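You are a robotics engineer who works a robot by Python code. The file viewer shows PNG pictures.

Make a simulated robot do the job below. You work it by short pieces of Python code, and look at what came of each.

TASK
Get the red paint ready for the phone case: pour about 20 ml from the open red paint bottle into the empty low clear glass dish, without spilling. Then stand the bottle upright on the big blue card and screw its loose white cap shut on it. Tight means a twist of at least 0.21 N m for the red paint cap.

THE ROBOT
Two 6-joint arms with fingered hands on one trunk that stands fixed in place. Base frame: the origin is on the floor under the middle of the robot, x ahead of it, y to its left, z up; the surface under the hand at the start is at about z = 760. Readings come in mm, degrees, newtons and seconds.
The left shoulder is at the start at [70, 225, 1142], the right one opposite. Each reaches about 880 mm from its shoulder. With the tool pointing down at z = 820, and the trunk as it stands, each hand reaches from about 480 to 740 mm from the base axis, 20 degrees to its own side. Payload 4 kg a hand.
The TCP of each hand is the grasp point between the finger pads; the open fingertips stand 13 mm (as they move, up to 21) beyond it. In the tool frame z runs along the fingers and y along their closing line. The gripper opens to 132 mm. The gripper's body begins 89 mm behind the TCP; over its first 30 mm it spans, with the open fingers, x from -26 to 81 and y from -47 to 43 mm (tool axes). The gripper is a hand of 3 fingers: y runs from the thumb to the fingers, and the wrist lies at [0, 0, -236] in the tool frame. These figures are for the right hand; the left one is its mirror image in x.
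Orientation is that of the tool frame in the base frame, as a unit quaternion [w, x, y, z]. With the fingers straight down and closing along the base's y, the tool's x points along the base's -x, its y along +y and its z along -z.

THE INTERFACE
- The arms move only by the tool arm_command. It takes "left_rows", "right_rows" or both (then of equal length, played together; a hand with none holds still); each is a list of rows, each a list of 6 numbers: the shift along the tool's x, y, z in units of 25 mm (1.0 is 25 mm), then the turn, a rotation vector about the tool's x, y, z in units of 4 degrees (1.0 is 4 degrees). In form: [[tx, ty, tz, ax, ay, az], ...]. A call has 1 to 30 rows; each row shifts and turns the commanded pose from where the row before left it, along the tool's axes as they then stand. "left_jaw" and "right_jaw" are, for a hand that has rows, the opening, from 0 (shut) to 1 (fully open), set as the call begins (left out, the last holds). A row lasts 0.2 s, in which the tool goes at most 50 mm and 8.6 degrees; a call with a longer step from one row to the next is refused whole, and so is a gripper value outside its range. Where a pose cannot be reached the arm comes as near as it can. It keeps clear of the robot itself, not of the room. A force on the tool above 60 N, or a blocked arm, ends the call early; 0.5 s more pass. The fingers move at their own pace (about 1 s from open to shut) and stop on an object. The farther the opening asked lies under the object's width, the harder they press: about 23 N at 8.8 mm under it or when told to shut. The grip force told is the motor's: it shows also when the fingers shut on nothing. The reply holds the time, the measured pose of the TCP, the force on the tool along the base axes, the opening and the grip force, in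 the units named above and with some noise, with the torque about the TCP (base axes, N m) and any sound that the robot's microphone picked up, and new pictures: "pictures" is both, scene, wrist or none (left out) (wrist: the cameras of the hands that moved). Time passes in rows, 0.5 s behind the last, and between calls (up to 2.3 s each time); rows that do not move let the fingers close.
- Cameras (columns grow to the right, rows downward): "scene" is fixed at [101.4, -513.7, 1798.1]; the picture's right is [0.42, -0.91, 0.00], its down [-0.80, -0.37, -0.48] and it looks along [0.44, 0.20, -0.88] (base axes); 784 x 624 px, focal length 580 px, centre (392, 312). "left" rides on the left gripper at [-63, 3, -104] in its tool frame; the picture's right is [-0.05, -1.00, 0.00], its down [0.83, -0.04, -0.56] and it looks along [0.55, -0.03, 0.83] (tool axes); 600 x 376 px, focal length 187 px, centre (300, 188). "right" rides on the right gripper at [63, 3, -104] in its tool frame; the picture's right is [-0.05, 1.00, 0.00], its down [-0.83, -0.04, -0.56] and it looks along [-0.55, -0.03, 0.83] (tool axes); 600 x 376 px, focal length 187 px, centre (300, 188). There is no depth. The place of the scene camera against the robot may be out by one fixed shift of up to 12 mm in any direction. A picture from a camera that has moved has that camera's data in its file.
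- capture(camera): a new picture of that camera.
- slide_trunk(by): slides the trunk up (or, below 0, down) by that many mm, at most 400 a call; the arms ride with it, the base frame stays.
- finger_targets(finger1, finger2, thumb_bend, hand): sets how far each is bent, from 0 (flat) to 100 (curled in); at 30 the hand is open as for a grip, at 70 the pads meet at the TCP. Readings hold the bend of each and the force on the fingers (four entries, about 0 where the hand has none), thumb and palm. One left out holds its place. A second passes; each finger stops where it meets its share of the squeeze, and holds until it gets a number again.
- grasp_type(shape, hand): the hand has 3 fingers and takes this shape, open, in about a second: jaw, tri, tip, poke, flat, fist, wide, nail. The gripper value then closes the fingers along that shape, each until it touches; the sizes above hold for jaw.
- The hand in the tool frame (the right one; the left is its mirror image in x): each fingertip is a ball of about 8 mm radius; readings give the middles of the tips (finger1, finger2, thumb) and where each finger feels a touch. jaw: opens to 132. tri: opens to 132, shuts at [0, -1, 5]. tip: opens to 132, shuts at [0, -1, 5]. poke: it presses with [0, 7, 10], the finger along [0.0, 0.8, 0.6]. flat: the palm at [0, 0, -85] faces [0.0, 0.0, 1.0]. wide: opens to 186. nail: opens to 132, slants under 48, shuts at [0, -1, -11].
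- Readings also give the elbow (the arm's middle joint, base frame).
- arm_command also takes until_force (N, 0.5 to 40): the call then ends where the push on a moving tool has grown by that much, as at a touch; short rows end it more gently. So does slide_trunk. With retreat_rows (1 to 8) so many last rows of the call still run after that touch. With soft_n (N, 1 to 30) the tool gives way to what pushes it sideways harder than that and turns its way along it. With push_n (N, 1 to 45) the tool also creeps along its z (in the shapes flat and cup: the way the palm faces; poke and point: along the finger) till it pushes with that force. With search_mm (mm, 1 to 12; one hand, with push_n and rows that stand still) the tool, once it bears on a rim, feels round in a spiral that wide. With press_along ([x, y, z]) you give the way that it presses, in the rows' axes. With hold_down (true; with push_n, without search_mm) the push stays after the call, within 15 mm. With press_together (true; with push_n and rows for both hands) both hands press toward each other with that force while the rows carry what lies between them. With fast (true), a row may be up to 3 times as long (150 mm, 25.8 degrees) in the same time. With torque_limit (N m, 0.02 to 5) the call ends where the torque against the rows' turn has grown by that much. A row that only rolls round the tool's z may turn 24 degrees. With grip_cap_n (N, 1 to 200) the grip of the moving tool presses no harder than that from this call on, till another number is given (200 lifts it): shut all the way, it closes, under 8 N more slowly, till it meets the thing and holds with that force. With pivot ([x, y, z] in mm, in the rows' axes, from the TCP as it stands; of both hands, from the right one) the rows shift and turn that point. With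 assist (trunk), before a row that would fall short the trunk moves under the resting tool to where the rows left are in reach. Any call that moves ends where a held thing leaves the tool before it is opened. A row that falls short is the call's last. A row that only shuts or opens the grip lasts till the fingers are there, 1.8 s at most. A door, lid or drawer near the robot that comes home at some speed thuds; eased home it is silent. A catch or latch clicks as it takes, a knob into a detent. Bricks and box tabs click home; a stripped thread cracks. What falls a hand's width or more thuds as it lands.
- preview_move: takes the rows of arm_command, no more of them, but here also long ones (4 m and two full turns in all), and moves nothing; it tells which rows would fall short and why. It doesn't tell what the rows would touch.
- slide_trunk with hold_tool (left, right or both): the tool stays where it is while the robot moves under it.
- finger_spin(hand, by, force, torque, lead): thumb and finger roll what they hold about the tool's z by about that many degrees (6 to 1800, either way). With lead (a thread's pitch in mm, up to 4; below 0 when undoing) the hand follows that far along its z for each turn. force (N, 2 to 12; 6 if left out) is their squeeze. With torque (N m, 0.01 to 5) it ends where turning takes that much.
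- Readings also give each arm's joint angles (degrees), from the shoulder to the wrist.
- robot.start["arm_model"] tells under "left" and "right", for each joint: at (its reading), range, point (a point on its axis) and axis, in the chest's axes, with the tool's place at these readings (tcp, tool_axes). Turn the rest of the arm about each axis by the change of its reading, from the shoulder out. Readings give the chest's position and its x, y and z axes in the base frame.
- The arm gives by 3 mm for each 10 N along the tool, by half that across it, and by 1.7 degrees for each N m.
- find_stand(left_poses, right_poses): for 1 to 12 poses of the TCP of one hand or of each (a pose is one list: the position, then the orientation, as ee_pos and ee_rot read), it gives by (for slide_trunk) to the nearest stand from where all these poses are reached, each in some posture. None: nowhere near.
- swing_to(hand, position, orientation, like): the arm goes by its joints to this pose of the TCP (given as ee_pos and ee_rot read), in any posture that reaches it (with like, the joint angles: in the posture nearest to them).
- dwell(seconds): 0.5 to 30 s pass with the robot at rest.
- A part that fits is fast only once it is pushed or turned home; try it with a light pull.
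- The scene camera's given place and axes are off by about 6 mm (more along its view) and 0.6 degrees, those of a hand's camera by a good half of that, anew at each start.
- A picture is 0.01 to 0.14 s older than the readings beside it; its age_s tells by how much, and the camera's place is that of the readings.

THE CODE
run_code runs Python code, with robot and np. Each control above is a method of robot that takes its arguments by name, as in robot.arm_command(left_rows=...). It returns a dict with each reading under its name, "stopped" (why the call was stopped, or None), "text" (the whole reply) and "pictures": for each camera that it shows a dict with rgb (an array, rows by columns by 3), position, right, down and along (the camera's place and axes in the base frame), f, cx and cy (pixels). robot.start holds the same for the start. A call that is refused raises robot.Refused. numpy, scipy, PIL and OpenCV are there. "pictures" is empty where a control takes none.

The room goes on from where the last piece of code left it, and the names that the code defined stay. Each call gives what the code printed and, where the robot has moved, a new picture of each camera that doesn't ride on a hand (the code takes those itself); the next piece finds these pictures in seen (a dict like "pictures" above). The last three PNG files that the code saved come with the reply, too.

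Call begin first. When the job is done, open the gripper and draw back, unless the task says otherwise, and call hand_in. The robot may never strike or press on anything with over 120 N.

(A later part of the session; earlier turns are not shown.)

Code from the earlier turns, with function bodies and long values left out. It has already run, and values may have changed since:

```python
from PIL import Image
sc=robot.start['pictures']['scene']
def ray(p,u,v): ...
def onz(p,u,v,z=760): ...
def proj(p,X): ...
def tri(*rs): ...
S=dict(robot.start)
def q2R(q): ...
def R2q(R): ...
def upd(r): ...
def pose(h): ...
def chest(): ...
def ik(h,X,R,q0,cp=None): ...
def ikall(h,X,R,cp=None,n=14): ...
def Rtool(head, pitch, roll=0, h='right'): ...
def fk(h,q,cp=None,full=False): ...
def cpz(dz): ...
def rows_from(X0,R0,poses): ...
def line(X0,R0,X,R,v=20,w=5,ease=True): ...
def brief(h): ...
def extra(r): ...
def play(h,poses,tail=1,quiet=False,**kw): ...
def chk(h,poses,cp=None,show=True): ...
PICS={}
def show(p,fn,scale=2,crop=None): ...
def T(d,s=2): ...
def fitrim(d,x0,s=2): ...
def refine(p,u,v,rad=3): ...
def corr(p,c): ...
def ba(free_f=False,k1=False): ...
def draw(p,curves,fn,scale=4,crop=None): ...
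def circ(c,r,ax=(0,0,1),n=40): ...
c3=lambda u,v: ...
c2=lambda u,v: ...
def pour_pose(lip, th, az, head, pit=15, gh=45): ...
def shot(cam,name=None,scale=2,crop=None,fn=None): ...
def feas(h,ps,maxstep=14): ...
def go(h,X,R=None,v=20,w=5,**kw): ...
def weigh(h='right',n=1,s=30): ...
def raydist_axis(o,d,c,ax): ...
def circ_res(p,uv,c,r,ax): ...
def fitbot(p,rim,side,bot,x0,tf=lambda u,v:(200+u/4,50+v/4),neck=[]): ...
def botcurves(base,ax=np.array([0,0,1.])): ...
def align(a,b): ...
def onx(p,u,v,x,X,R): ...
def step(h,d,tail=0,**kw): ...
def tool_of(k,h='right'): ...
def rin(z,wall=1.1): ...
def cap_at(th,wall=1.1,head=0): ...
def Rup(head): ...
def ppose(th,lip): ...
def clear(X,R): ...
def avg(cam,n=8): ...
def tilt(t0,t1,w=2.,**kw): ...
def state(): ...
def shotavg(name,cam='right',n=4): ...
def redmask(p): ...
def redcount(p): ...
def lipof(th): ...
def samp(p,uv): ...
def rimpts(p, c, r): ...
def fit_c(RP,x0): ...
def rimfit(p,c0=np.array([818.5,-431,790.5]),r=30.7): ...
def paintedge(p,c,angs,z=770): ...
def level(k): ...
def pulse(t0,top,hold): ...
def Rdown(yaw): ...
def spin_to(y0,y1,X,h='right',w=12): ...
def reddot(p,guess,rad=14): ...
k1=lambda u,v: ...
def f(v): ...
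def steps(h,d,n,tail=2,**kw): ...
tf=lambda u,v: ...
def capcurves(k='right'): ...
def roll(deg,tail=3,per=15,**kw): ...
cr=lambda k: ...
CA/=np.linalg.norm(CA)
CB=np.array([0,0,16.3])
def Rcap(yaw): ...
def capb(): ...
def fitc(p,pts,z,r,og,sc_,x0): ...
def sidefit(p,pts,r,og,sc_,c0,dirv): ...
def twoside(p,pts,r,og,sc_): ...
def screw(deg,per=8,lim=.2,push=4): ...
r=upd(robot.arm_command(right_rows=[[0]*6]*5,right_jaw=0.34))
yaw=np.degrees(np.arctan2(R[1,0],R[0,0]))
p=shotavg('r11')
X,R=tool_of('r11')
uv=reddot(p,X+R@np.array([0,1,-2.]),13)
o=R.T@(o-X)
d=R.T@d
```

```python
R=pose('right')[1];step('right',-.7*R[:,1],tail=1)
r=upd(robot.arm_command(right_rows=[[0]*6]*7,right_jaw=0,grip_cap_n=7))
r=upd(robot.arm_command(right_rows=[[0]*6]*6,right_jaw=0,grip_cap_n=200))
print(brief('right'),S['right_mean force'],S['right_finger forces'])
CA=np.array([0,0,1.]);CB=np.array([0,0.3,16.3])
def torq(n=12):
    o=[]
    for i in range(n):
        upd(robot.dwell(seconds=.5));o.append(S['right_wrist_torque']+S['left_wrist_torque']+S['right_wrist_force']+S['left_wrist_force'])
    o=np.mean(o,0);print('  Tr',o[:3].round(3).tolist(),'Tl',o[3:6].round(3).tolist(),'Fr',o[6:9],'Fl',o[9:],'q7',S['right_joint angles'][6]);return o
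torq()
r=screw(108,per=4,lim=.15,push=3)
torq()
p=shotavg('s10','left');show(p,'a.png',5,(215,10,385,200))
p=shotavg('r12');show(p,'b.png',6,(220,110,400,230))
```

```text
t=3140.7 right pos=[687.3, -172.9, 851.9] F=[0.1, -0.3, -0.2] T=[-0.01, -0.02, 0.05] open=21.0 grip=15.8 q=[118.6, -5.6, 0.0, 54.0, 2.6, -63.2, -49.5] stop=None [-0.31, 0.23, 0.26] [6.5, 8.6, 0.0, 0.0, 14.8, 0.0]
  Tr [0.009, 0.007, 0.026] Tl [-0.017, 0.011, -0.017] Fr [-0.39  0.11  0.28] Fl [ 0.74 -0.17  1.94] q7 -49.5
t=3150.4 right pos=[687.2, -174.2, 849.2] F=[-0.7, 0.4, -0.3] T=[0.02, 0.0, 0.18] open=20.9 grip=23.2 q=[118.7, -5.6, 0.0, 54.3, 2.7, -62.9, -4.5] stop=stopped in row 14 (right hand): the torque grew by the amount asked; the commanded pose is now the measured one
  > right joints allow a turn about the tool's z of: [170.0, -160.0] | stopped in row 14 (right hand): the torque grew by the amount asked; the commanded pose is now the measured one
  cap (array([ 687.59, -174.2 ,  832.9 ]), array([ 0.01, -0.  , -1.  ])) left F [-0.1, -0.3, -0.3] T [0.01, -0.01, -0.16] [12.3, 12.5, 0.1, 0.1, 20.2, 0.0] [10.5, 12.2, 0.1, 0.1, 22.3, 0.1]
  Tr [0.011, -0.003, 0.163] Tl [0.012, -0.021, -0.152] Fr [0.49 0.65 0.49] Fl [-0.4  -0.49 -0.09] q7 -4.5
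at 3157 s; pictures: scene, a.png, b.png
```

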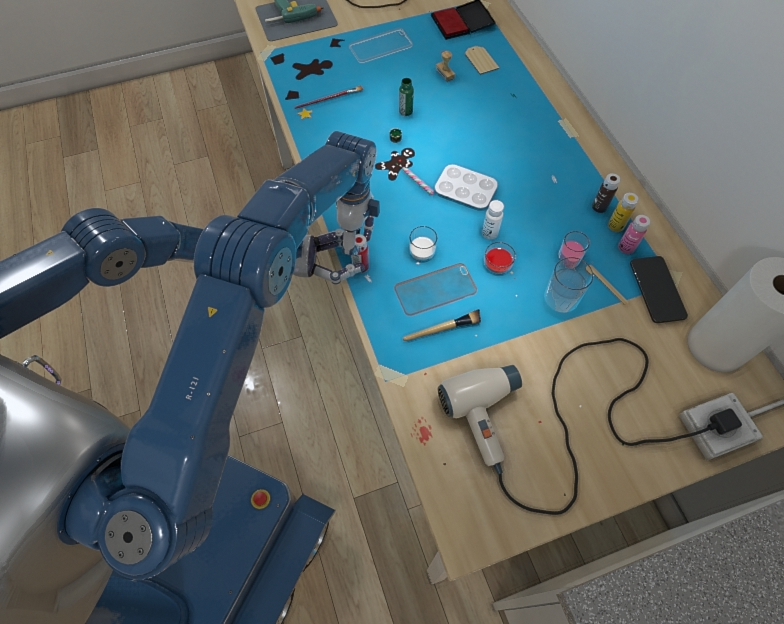

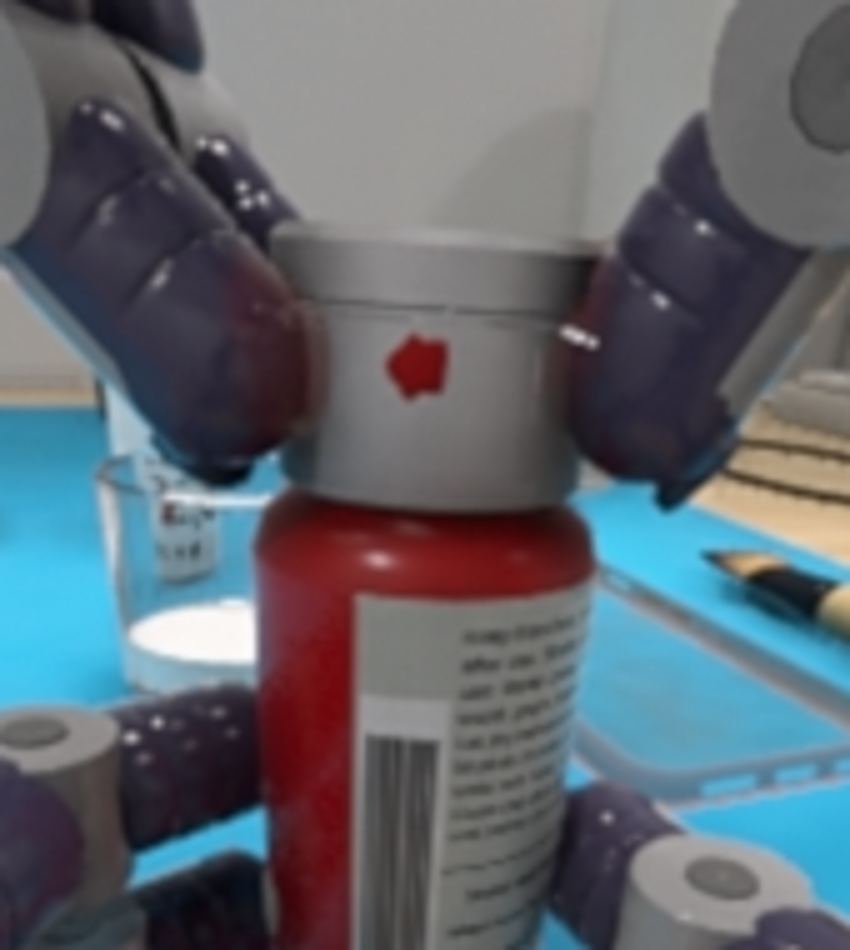

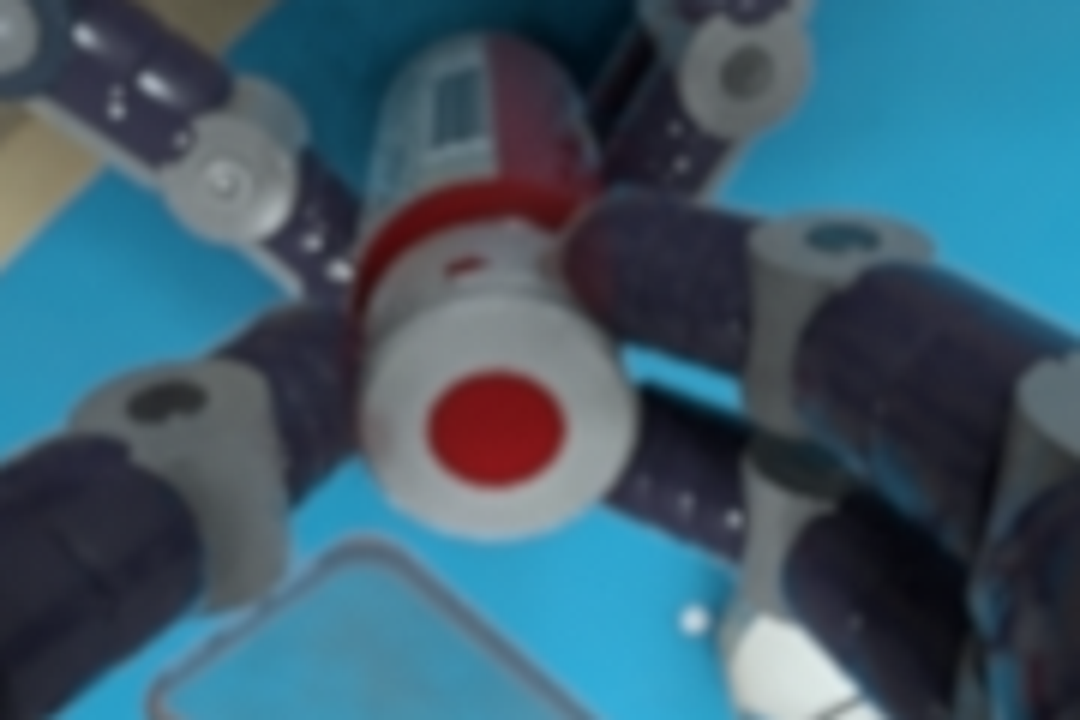

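```python
for i in range(12):
    r=upd(robot.arm_command(right_rows=[[0,0,0,0,0,.25]]*2+[[0]*6]));extra(r) if r['stopped'] else None
    o=torq(10);t=(o[2]-o[5])/2
    if t>=.275:break
p=shotavg('s11','left');show(p,'a.png',5,(215,10,385,200))
p=shotavg('r13');show(p,'b.png',6,(220,110,400,230))
print(S['right_finger forces'],S['left_finger forces'],S['right_touch'],S['left_touch'])
```

```text
Tr [0.002, -0.001, 0.187] Tl [0.014, -0.018, -0.184] Fr [0.38 0.68 0.37] Fl [-0.41 -0.63 -0.26] q7 -2.8
  Tr [0.015, -0.007, 0.191] Tl [0.011, -0.012, -0.208] Fr [ 0.49  0.34 -0.06] Fl [-0.31 -0.26 -0.23] q7 -0.7
  Tr [0.012, -0.003, 0.222] Tl [0.008, 0.012, -0.215] Fr [-0.42  0.68 -0.21] Fl [ 0.37 -0.51  0.24] q7 1.3
  Tr [0.006, -0.019, 0.221] Tl [0.007, -0.006, -0.234] Fr [0.38 0.06 0.79] Fl [-0.28 -0.49 -0.71] q7 3.3
  Tr [0.01, -0.005, 0.235] Tl [-0.007, 0.025, -0.242] Fr [-0.31  0.17  0.08] Fl [ 0.48  0.04 -0.61] q7 5.1
  Tr [0.005, -0.002, 0.251] Tl [-0.011, 0.022, -0.263] Fr [-0.54 -0.11  0.12] Fl [ 0.31 -0.21  0.18] q7 7.2
  Tr [0.015, -0.008, 0.282] Tl [0.007, 0.007, -0.272] Fr [-0.01  0.23  0.12] Fl [ 0.17 -0.38 -0.34] q7 9.1
[13.5, 9.7, 0.1, 0.0, 19.1, 0.0] [11.5, 11.4, 0.0, 0.0, 22.9, 0.0] [[8.7, 11.7, 4.8], [-7.5, 14.3, 5.9], [-0.7, -13.2, 4.8]] [[-12.6, 17.5, 4.0], [12.3, 17.8, 3.5], [-0.1, -15.8, 5.0]]
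at 3197 s; pictures: scene, a.png, b.png
```

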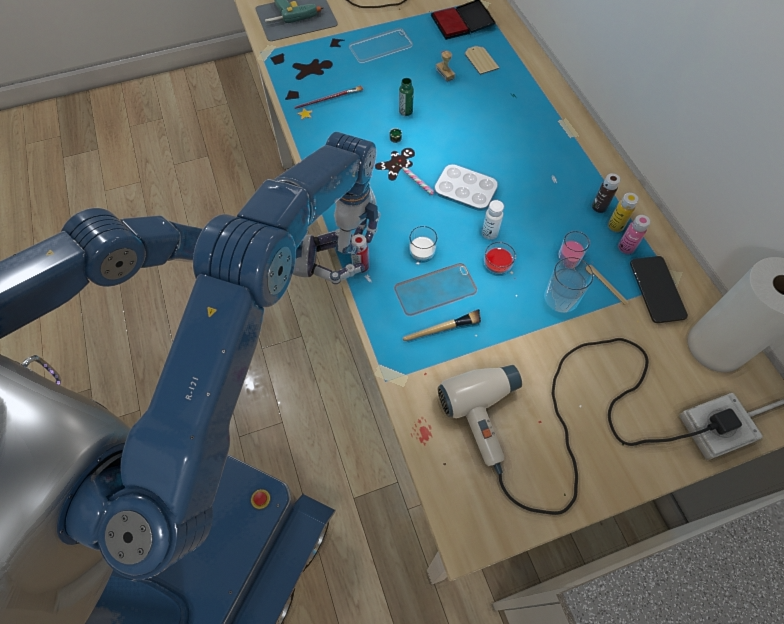

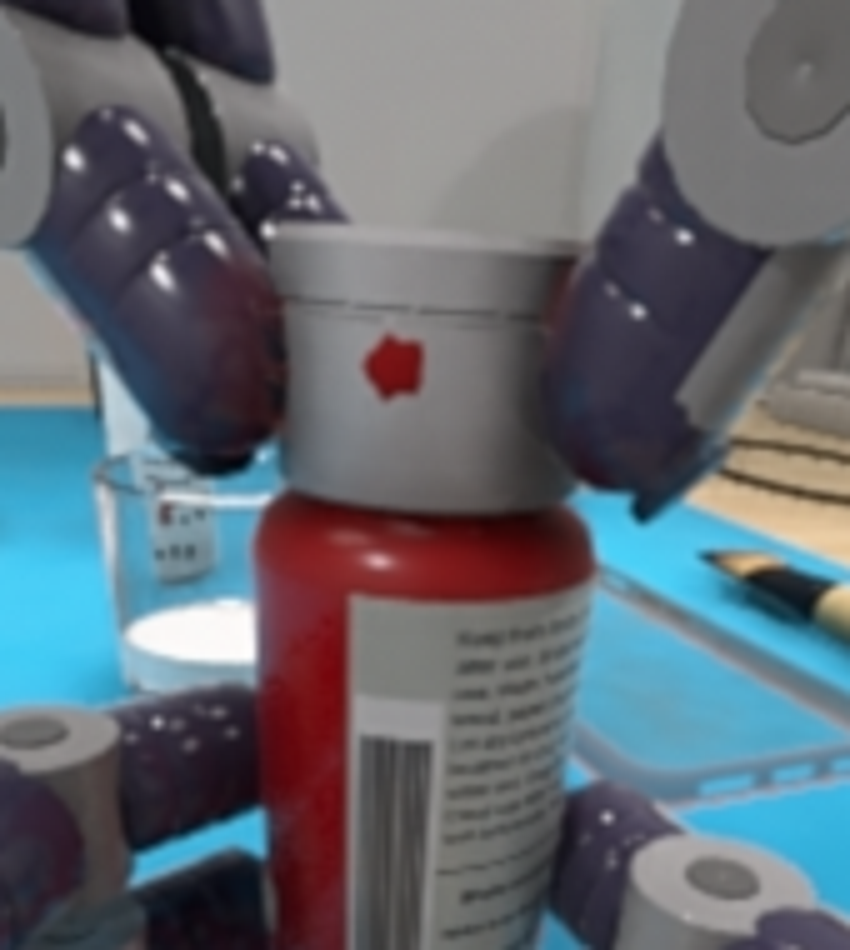

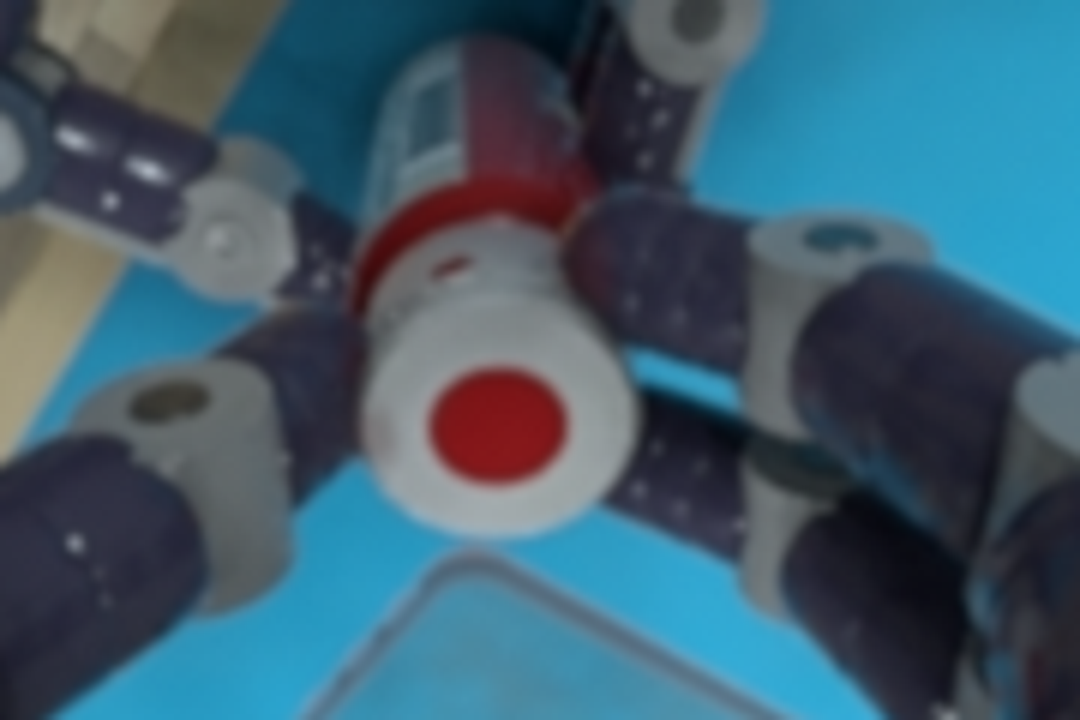

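```python
for i in range(2):
    r=upd(robot.arm_command(right_rows=[[0,0,0,0,0,.25]]*2+[[0]*6]));extra(r) if r['stopped'] else None
    o=torq(10);t=(o[2]-o[5])/2
    if t>=.295:break
p=shotavg('s12','left')
r=upd(robot.arm_command(right_rows=[[0]*6]*5,right_jaw=0.34));print(brief('right'));extra(r)
torq(6)
p=shotavg('s13','left')
r=upd(robot.arm_command(right_rows=[[0]*6]*9,right_jaw=0,grip_cap_n=15))
torq(4)
for i in range(4):
    step('right',[0,0,.7],tail=1);o=torq(4)
    if o[8]<-2.5:break
p=shotavg('s14','left')
step('right',[0,0,-.7*(i+1)],tail=2);torq(4)
Image.fromarray(np.hstack([PICS[k]['rgb'][30:170,250:350] for k in('s12','s13','s14')])).resize((1500,700),Image.BICUBIC).save('a.png')
```

```text
Tr [0.02, -0.001, 0.294] Tl [0.007, 0.015, -0.28] Fr [-0.56  0.68  0.14] Fl [ 0.48 -0.67 -0.03] q7 11.1
  Tr [0.017, -0.014, 0.308] Tl [0.007, 0.006, -0.304] Fr [-0.18  0.46  0.29] Fl [ 0.41 -0.45 -0.06] q7 12.9
t=3210.8 right pos=[686.7, -173.9, 849.7] F=[-0.8, 0.0, -0.6] T=[-0.02, -0.02, -0.01] open=46.0 grip=0.0 q=[118.7, -5.6, 0.0, 54.3, 2.7, -62.9, 13.5] stop=None
  > right joints allow a turn about the tool's z of: [150.0, -180.0]
  Tr [0.0, -0.003, 0.007] Tl [-0.008, -0.002, -0.005] Fr [-0.3  -0.15 -0.08] Fl [-0.3  -0.1  -0.47] q7 13.5
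  Tr [-0.005, -0.015, -0.018] Tl [0.022, -0.025, 0.015] Fr [ 0.88  0.05 -0.17] Fl [-1.35 -0.58  0.95] q7 13.5
  Tr [0.002, -0.028, -0.012] Tl [0.022, -0.04, 0.022] Fr [ 1.55  0.45 -0.2 ] Fl [-1.55 -0.32  0.57] q7 13.5
  Tr [0.012, -0.025, -0.023] Tl [0.02, -0.053, 0.03] Fr [ 1.25  0.28 -1.5 ] Fl [-1.5  -0.2   0.82] q7 13.5
  Tr [0.002, -0.032, -0.01] Tl [0.002, -0.053, 0.042] Fr [ 1.38  0.7  -2.58] Fl [-0.85 -0.47  2.67] q7 13.6
  Tr [0.01, -0.018, -0.06] Tl [-0.01, -0.05, 0.042] Fr [1.87 0.38 0.53] Fl [-1.32 -0.35  0.65] q7 13.6
at 3229 s; pictures: scene, a.png
```

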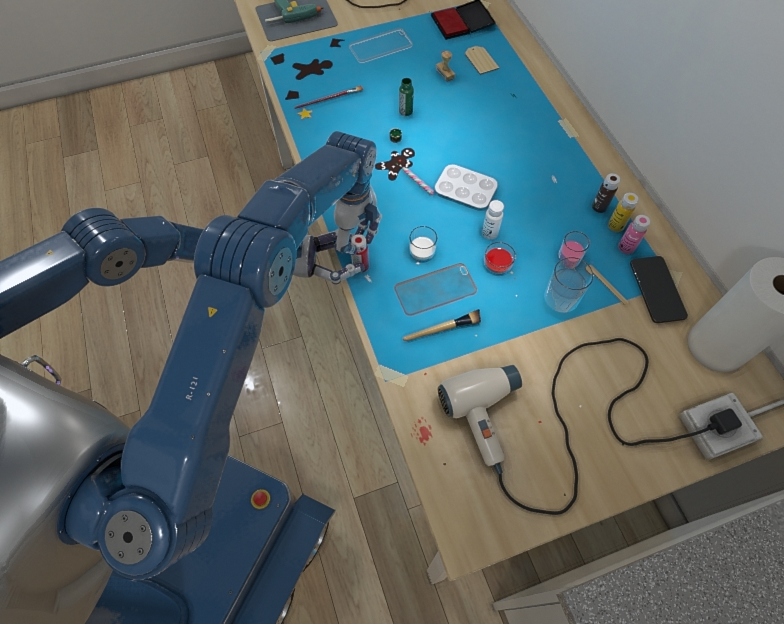

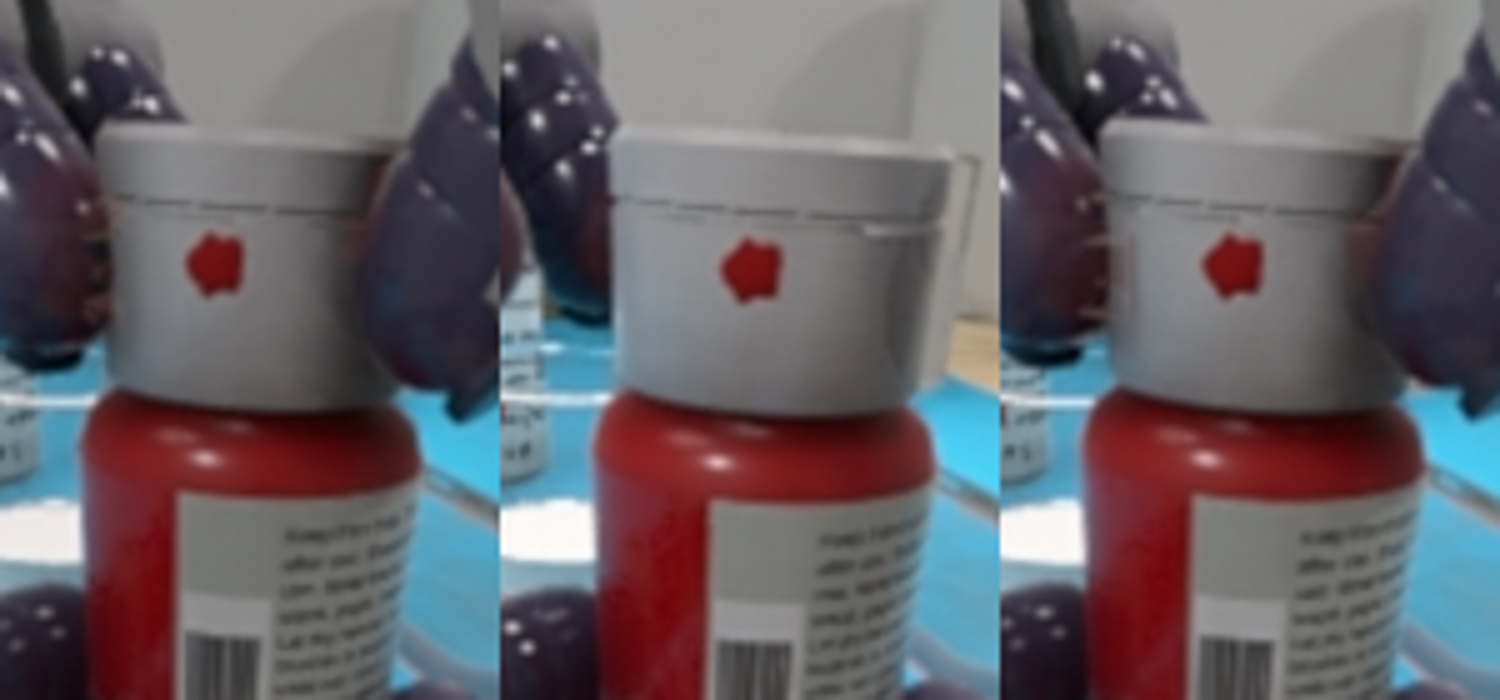

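```python
r=upd(robot.arm_command(right_rows=[[0]*6]*5,right_jaw=0.42,grip_cap_n=200))
X,R=pose('right');go('right',X+[0,0,50],R,v=10)
go('right',[610,-260,970],Rdown(150),v=20,w=7)
for i in range(8):
    upd(robot.dwell(seconds=2));print(S['left_ee_pos'],S['left_mean force'])
    if S['left_mean force'][2]>0:break
    step('left',[0,0,-.5])
r=upd(robot.arm_command(left_rows=[[0]*6]*7,left_jaw=0.45));print(brief('left'));extra(r)
p=shotavg('t0','left');show(p,'a.png',4,(190,20,410,250))
```

```text
t=3233.4 right pos=[687.3, -173.2, 900.1] F=[-0.3, 0.6, -0.3] T=[-0.01, 0.01, 0.0] open=55.9 grip=0.2 q=[122.7, -5.6, 0.0, 52.9, 3.0, -68.2, 13.4] stop=None
  > right joints allow a turn about the tool's z of: [150.0, -180.0]
t=3236.1 right pos=[607.4, -260.6, 969.9] F=[0.7, -0.5, -0.1] T=[-0.04, 0.02, -0.01] open=55.9 grip=0.1 q=[143.9, 5.0, 0.0, 78.9, -4.2, -63.6, -60.9] stop=None
  > right joints allow a turn about the tool's z of: [230.0, -110.0]
[686.2, -171.4, 793.3] [-0.08, 0.16, 0.16]
t=3240.4 left pos=[686.2, -171.4, 793.3] F=[0.1, 0.2, 0.4] T=[0.02, 0.0, -0.03] open=58.8 grip=0.1 q=[88.3, -19.3, 0.0, 51.4, -53.9, 65.0, 117.9] stop=None
  > left joints allow a turn about the tool's z of: [290.0, -50.0]
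at 3240 s; pictures: scene, a.png
```

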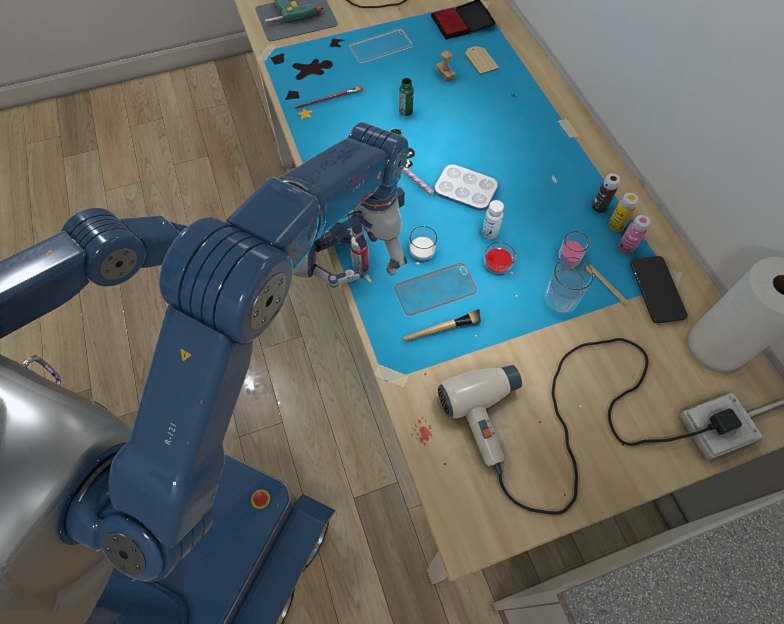

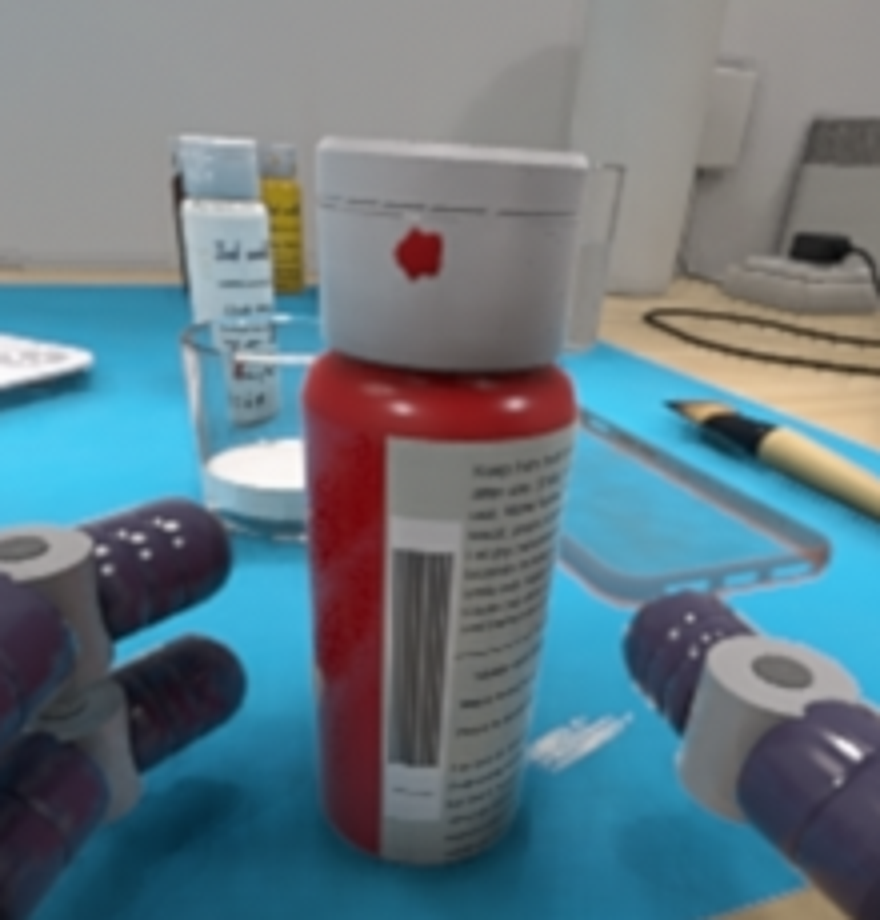

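```python
X,R=pose('left')
go('left',X-R[:,2]*70+[0,0,8],R,v=10)
p=shotavg('t1','left');show(p,'a.png',2)
go('left',[590,90,900],Rtool(-58,10,h='left'),v=25,left_jaw=1.0)
go('right',[480,-330,1040],Rdown(180),v=25,right_jaw=1.0)
upd(robot.dwell(seconds=3))
p=shotavg('sc2','scene',6)
a=sc['rgb'].astype(float);b=p['rgbf'];b=b*(a[200:330,520:700].mean((0,1))/b[200:330,520:700].mean((0,1)))
Image.fromarray(np.clip(np.abs(a-b)*3,0,255).astype(np.uint8)).save('c.png')
show(p,'b.png',4,(320,180,660,380))
```

```text
t=3243.0 left pos=[657.1, -107.3, 802.6] F=[0.6, -0.7, 0.3] T=[-0.03, -0.01, 0.03] open=58.8 grip=0.0 q=[96.5, -14.6, 0.0, 70.0, -54.6, 74.9, 111.4] stop=None
  > left joints allow a turn about the tool's z of: [280.0, -50.0]
t=3245.9 left pos=[591.6, 88.6, 900.3] F=[0.4, -0.4, 0.2] T=[-0.01, 0.0, 0.03] open=131.1 grip=0.0 q=[127.3, 15.5, 0.0, 112.2, -74.6, 67.4, 100.0] stop=None
  > left joints allow a turn about the tool's z of: [270.0, -70.0]
t=3248.5 right pos=[483.4, -330.4, 1037.9] F=[0.3, -0.1, -0.1] T=[0.02, -0.02, -0.01] open=131.5 grip=0.1 q=[170.0, 21.9, 0.0, 102.2, -23.2, -67.5, -85.5] stop=None
  > right joints allow a turn about the tool's z of: [260.0, -80.0]
at 3252 s; pictures: scene, a.png, c.png, b.png
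```

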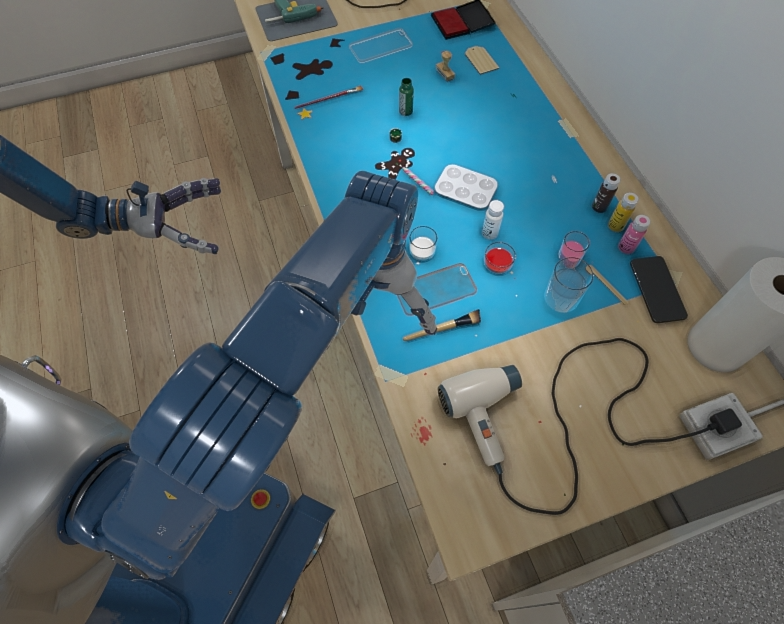

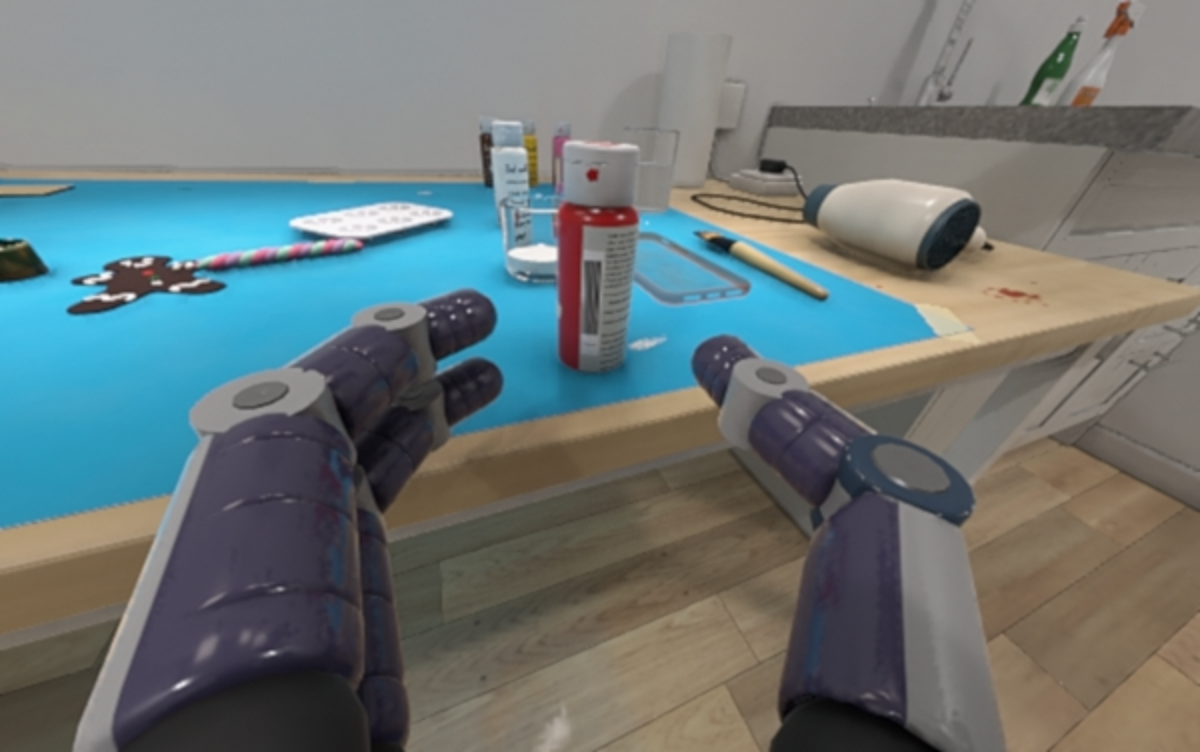

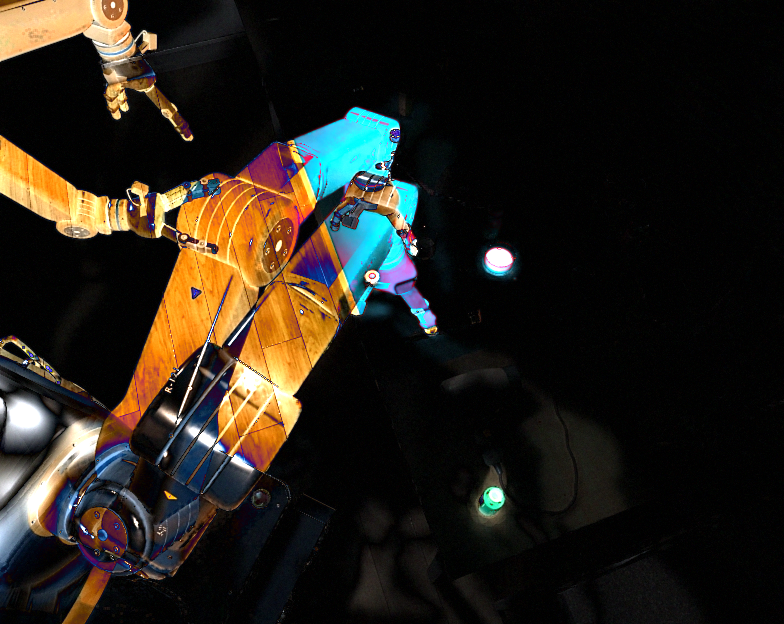

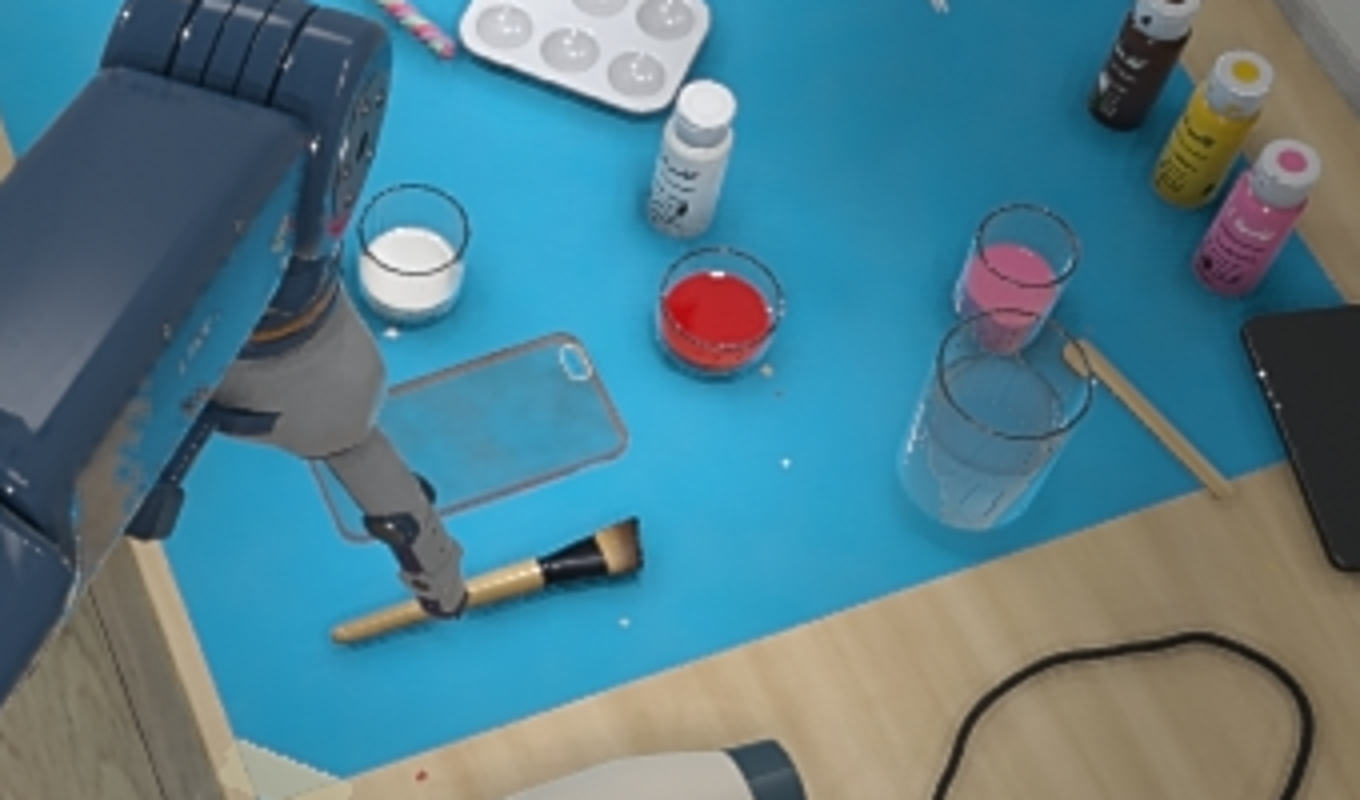

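```python
p=shotavg('t2','left');show(p,'a.png',5,(230,60,450,200));print(brief('left'));print(brief('right'))
```

```text
t=3251.5 left pos=[591.5, 88.4, 900.4] F=[-0.8, 0.1, -0.4] T=[-0.01, -0.01, 0.06] open=131.1 grip=0.0 q=[127.3, 15.4, 0.0, 112.2, -74.6, 67.5, 100.1] stop=None
t=3251.5 right pos=[481.1, -330.7, 1036.7] F=[-0.3, -0.8, 0.7] T=[0.02, 0.0, 0.01] open=131.5 grip=0.0 q=[170.1, 21.9, 0.0, 102.3, -23.2, -67.5, -85.4] stop=None
at 3252 s; pictures: a.png
```

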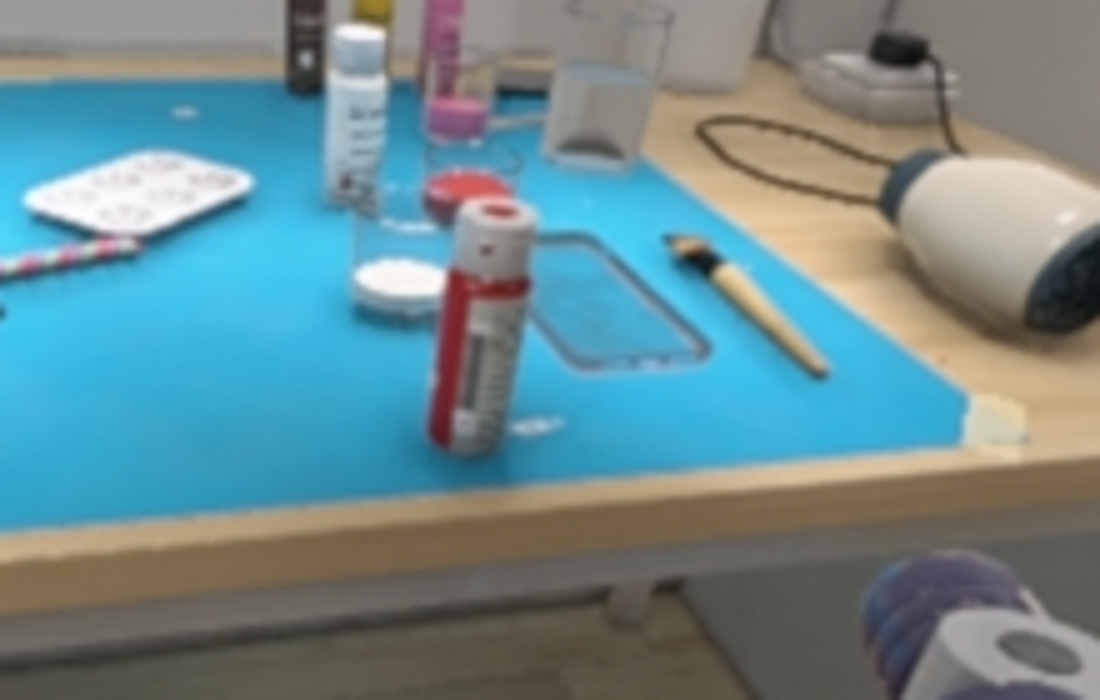

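Request:
hand_in()

```text
Handed in.
```

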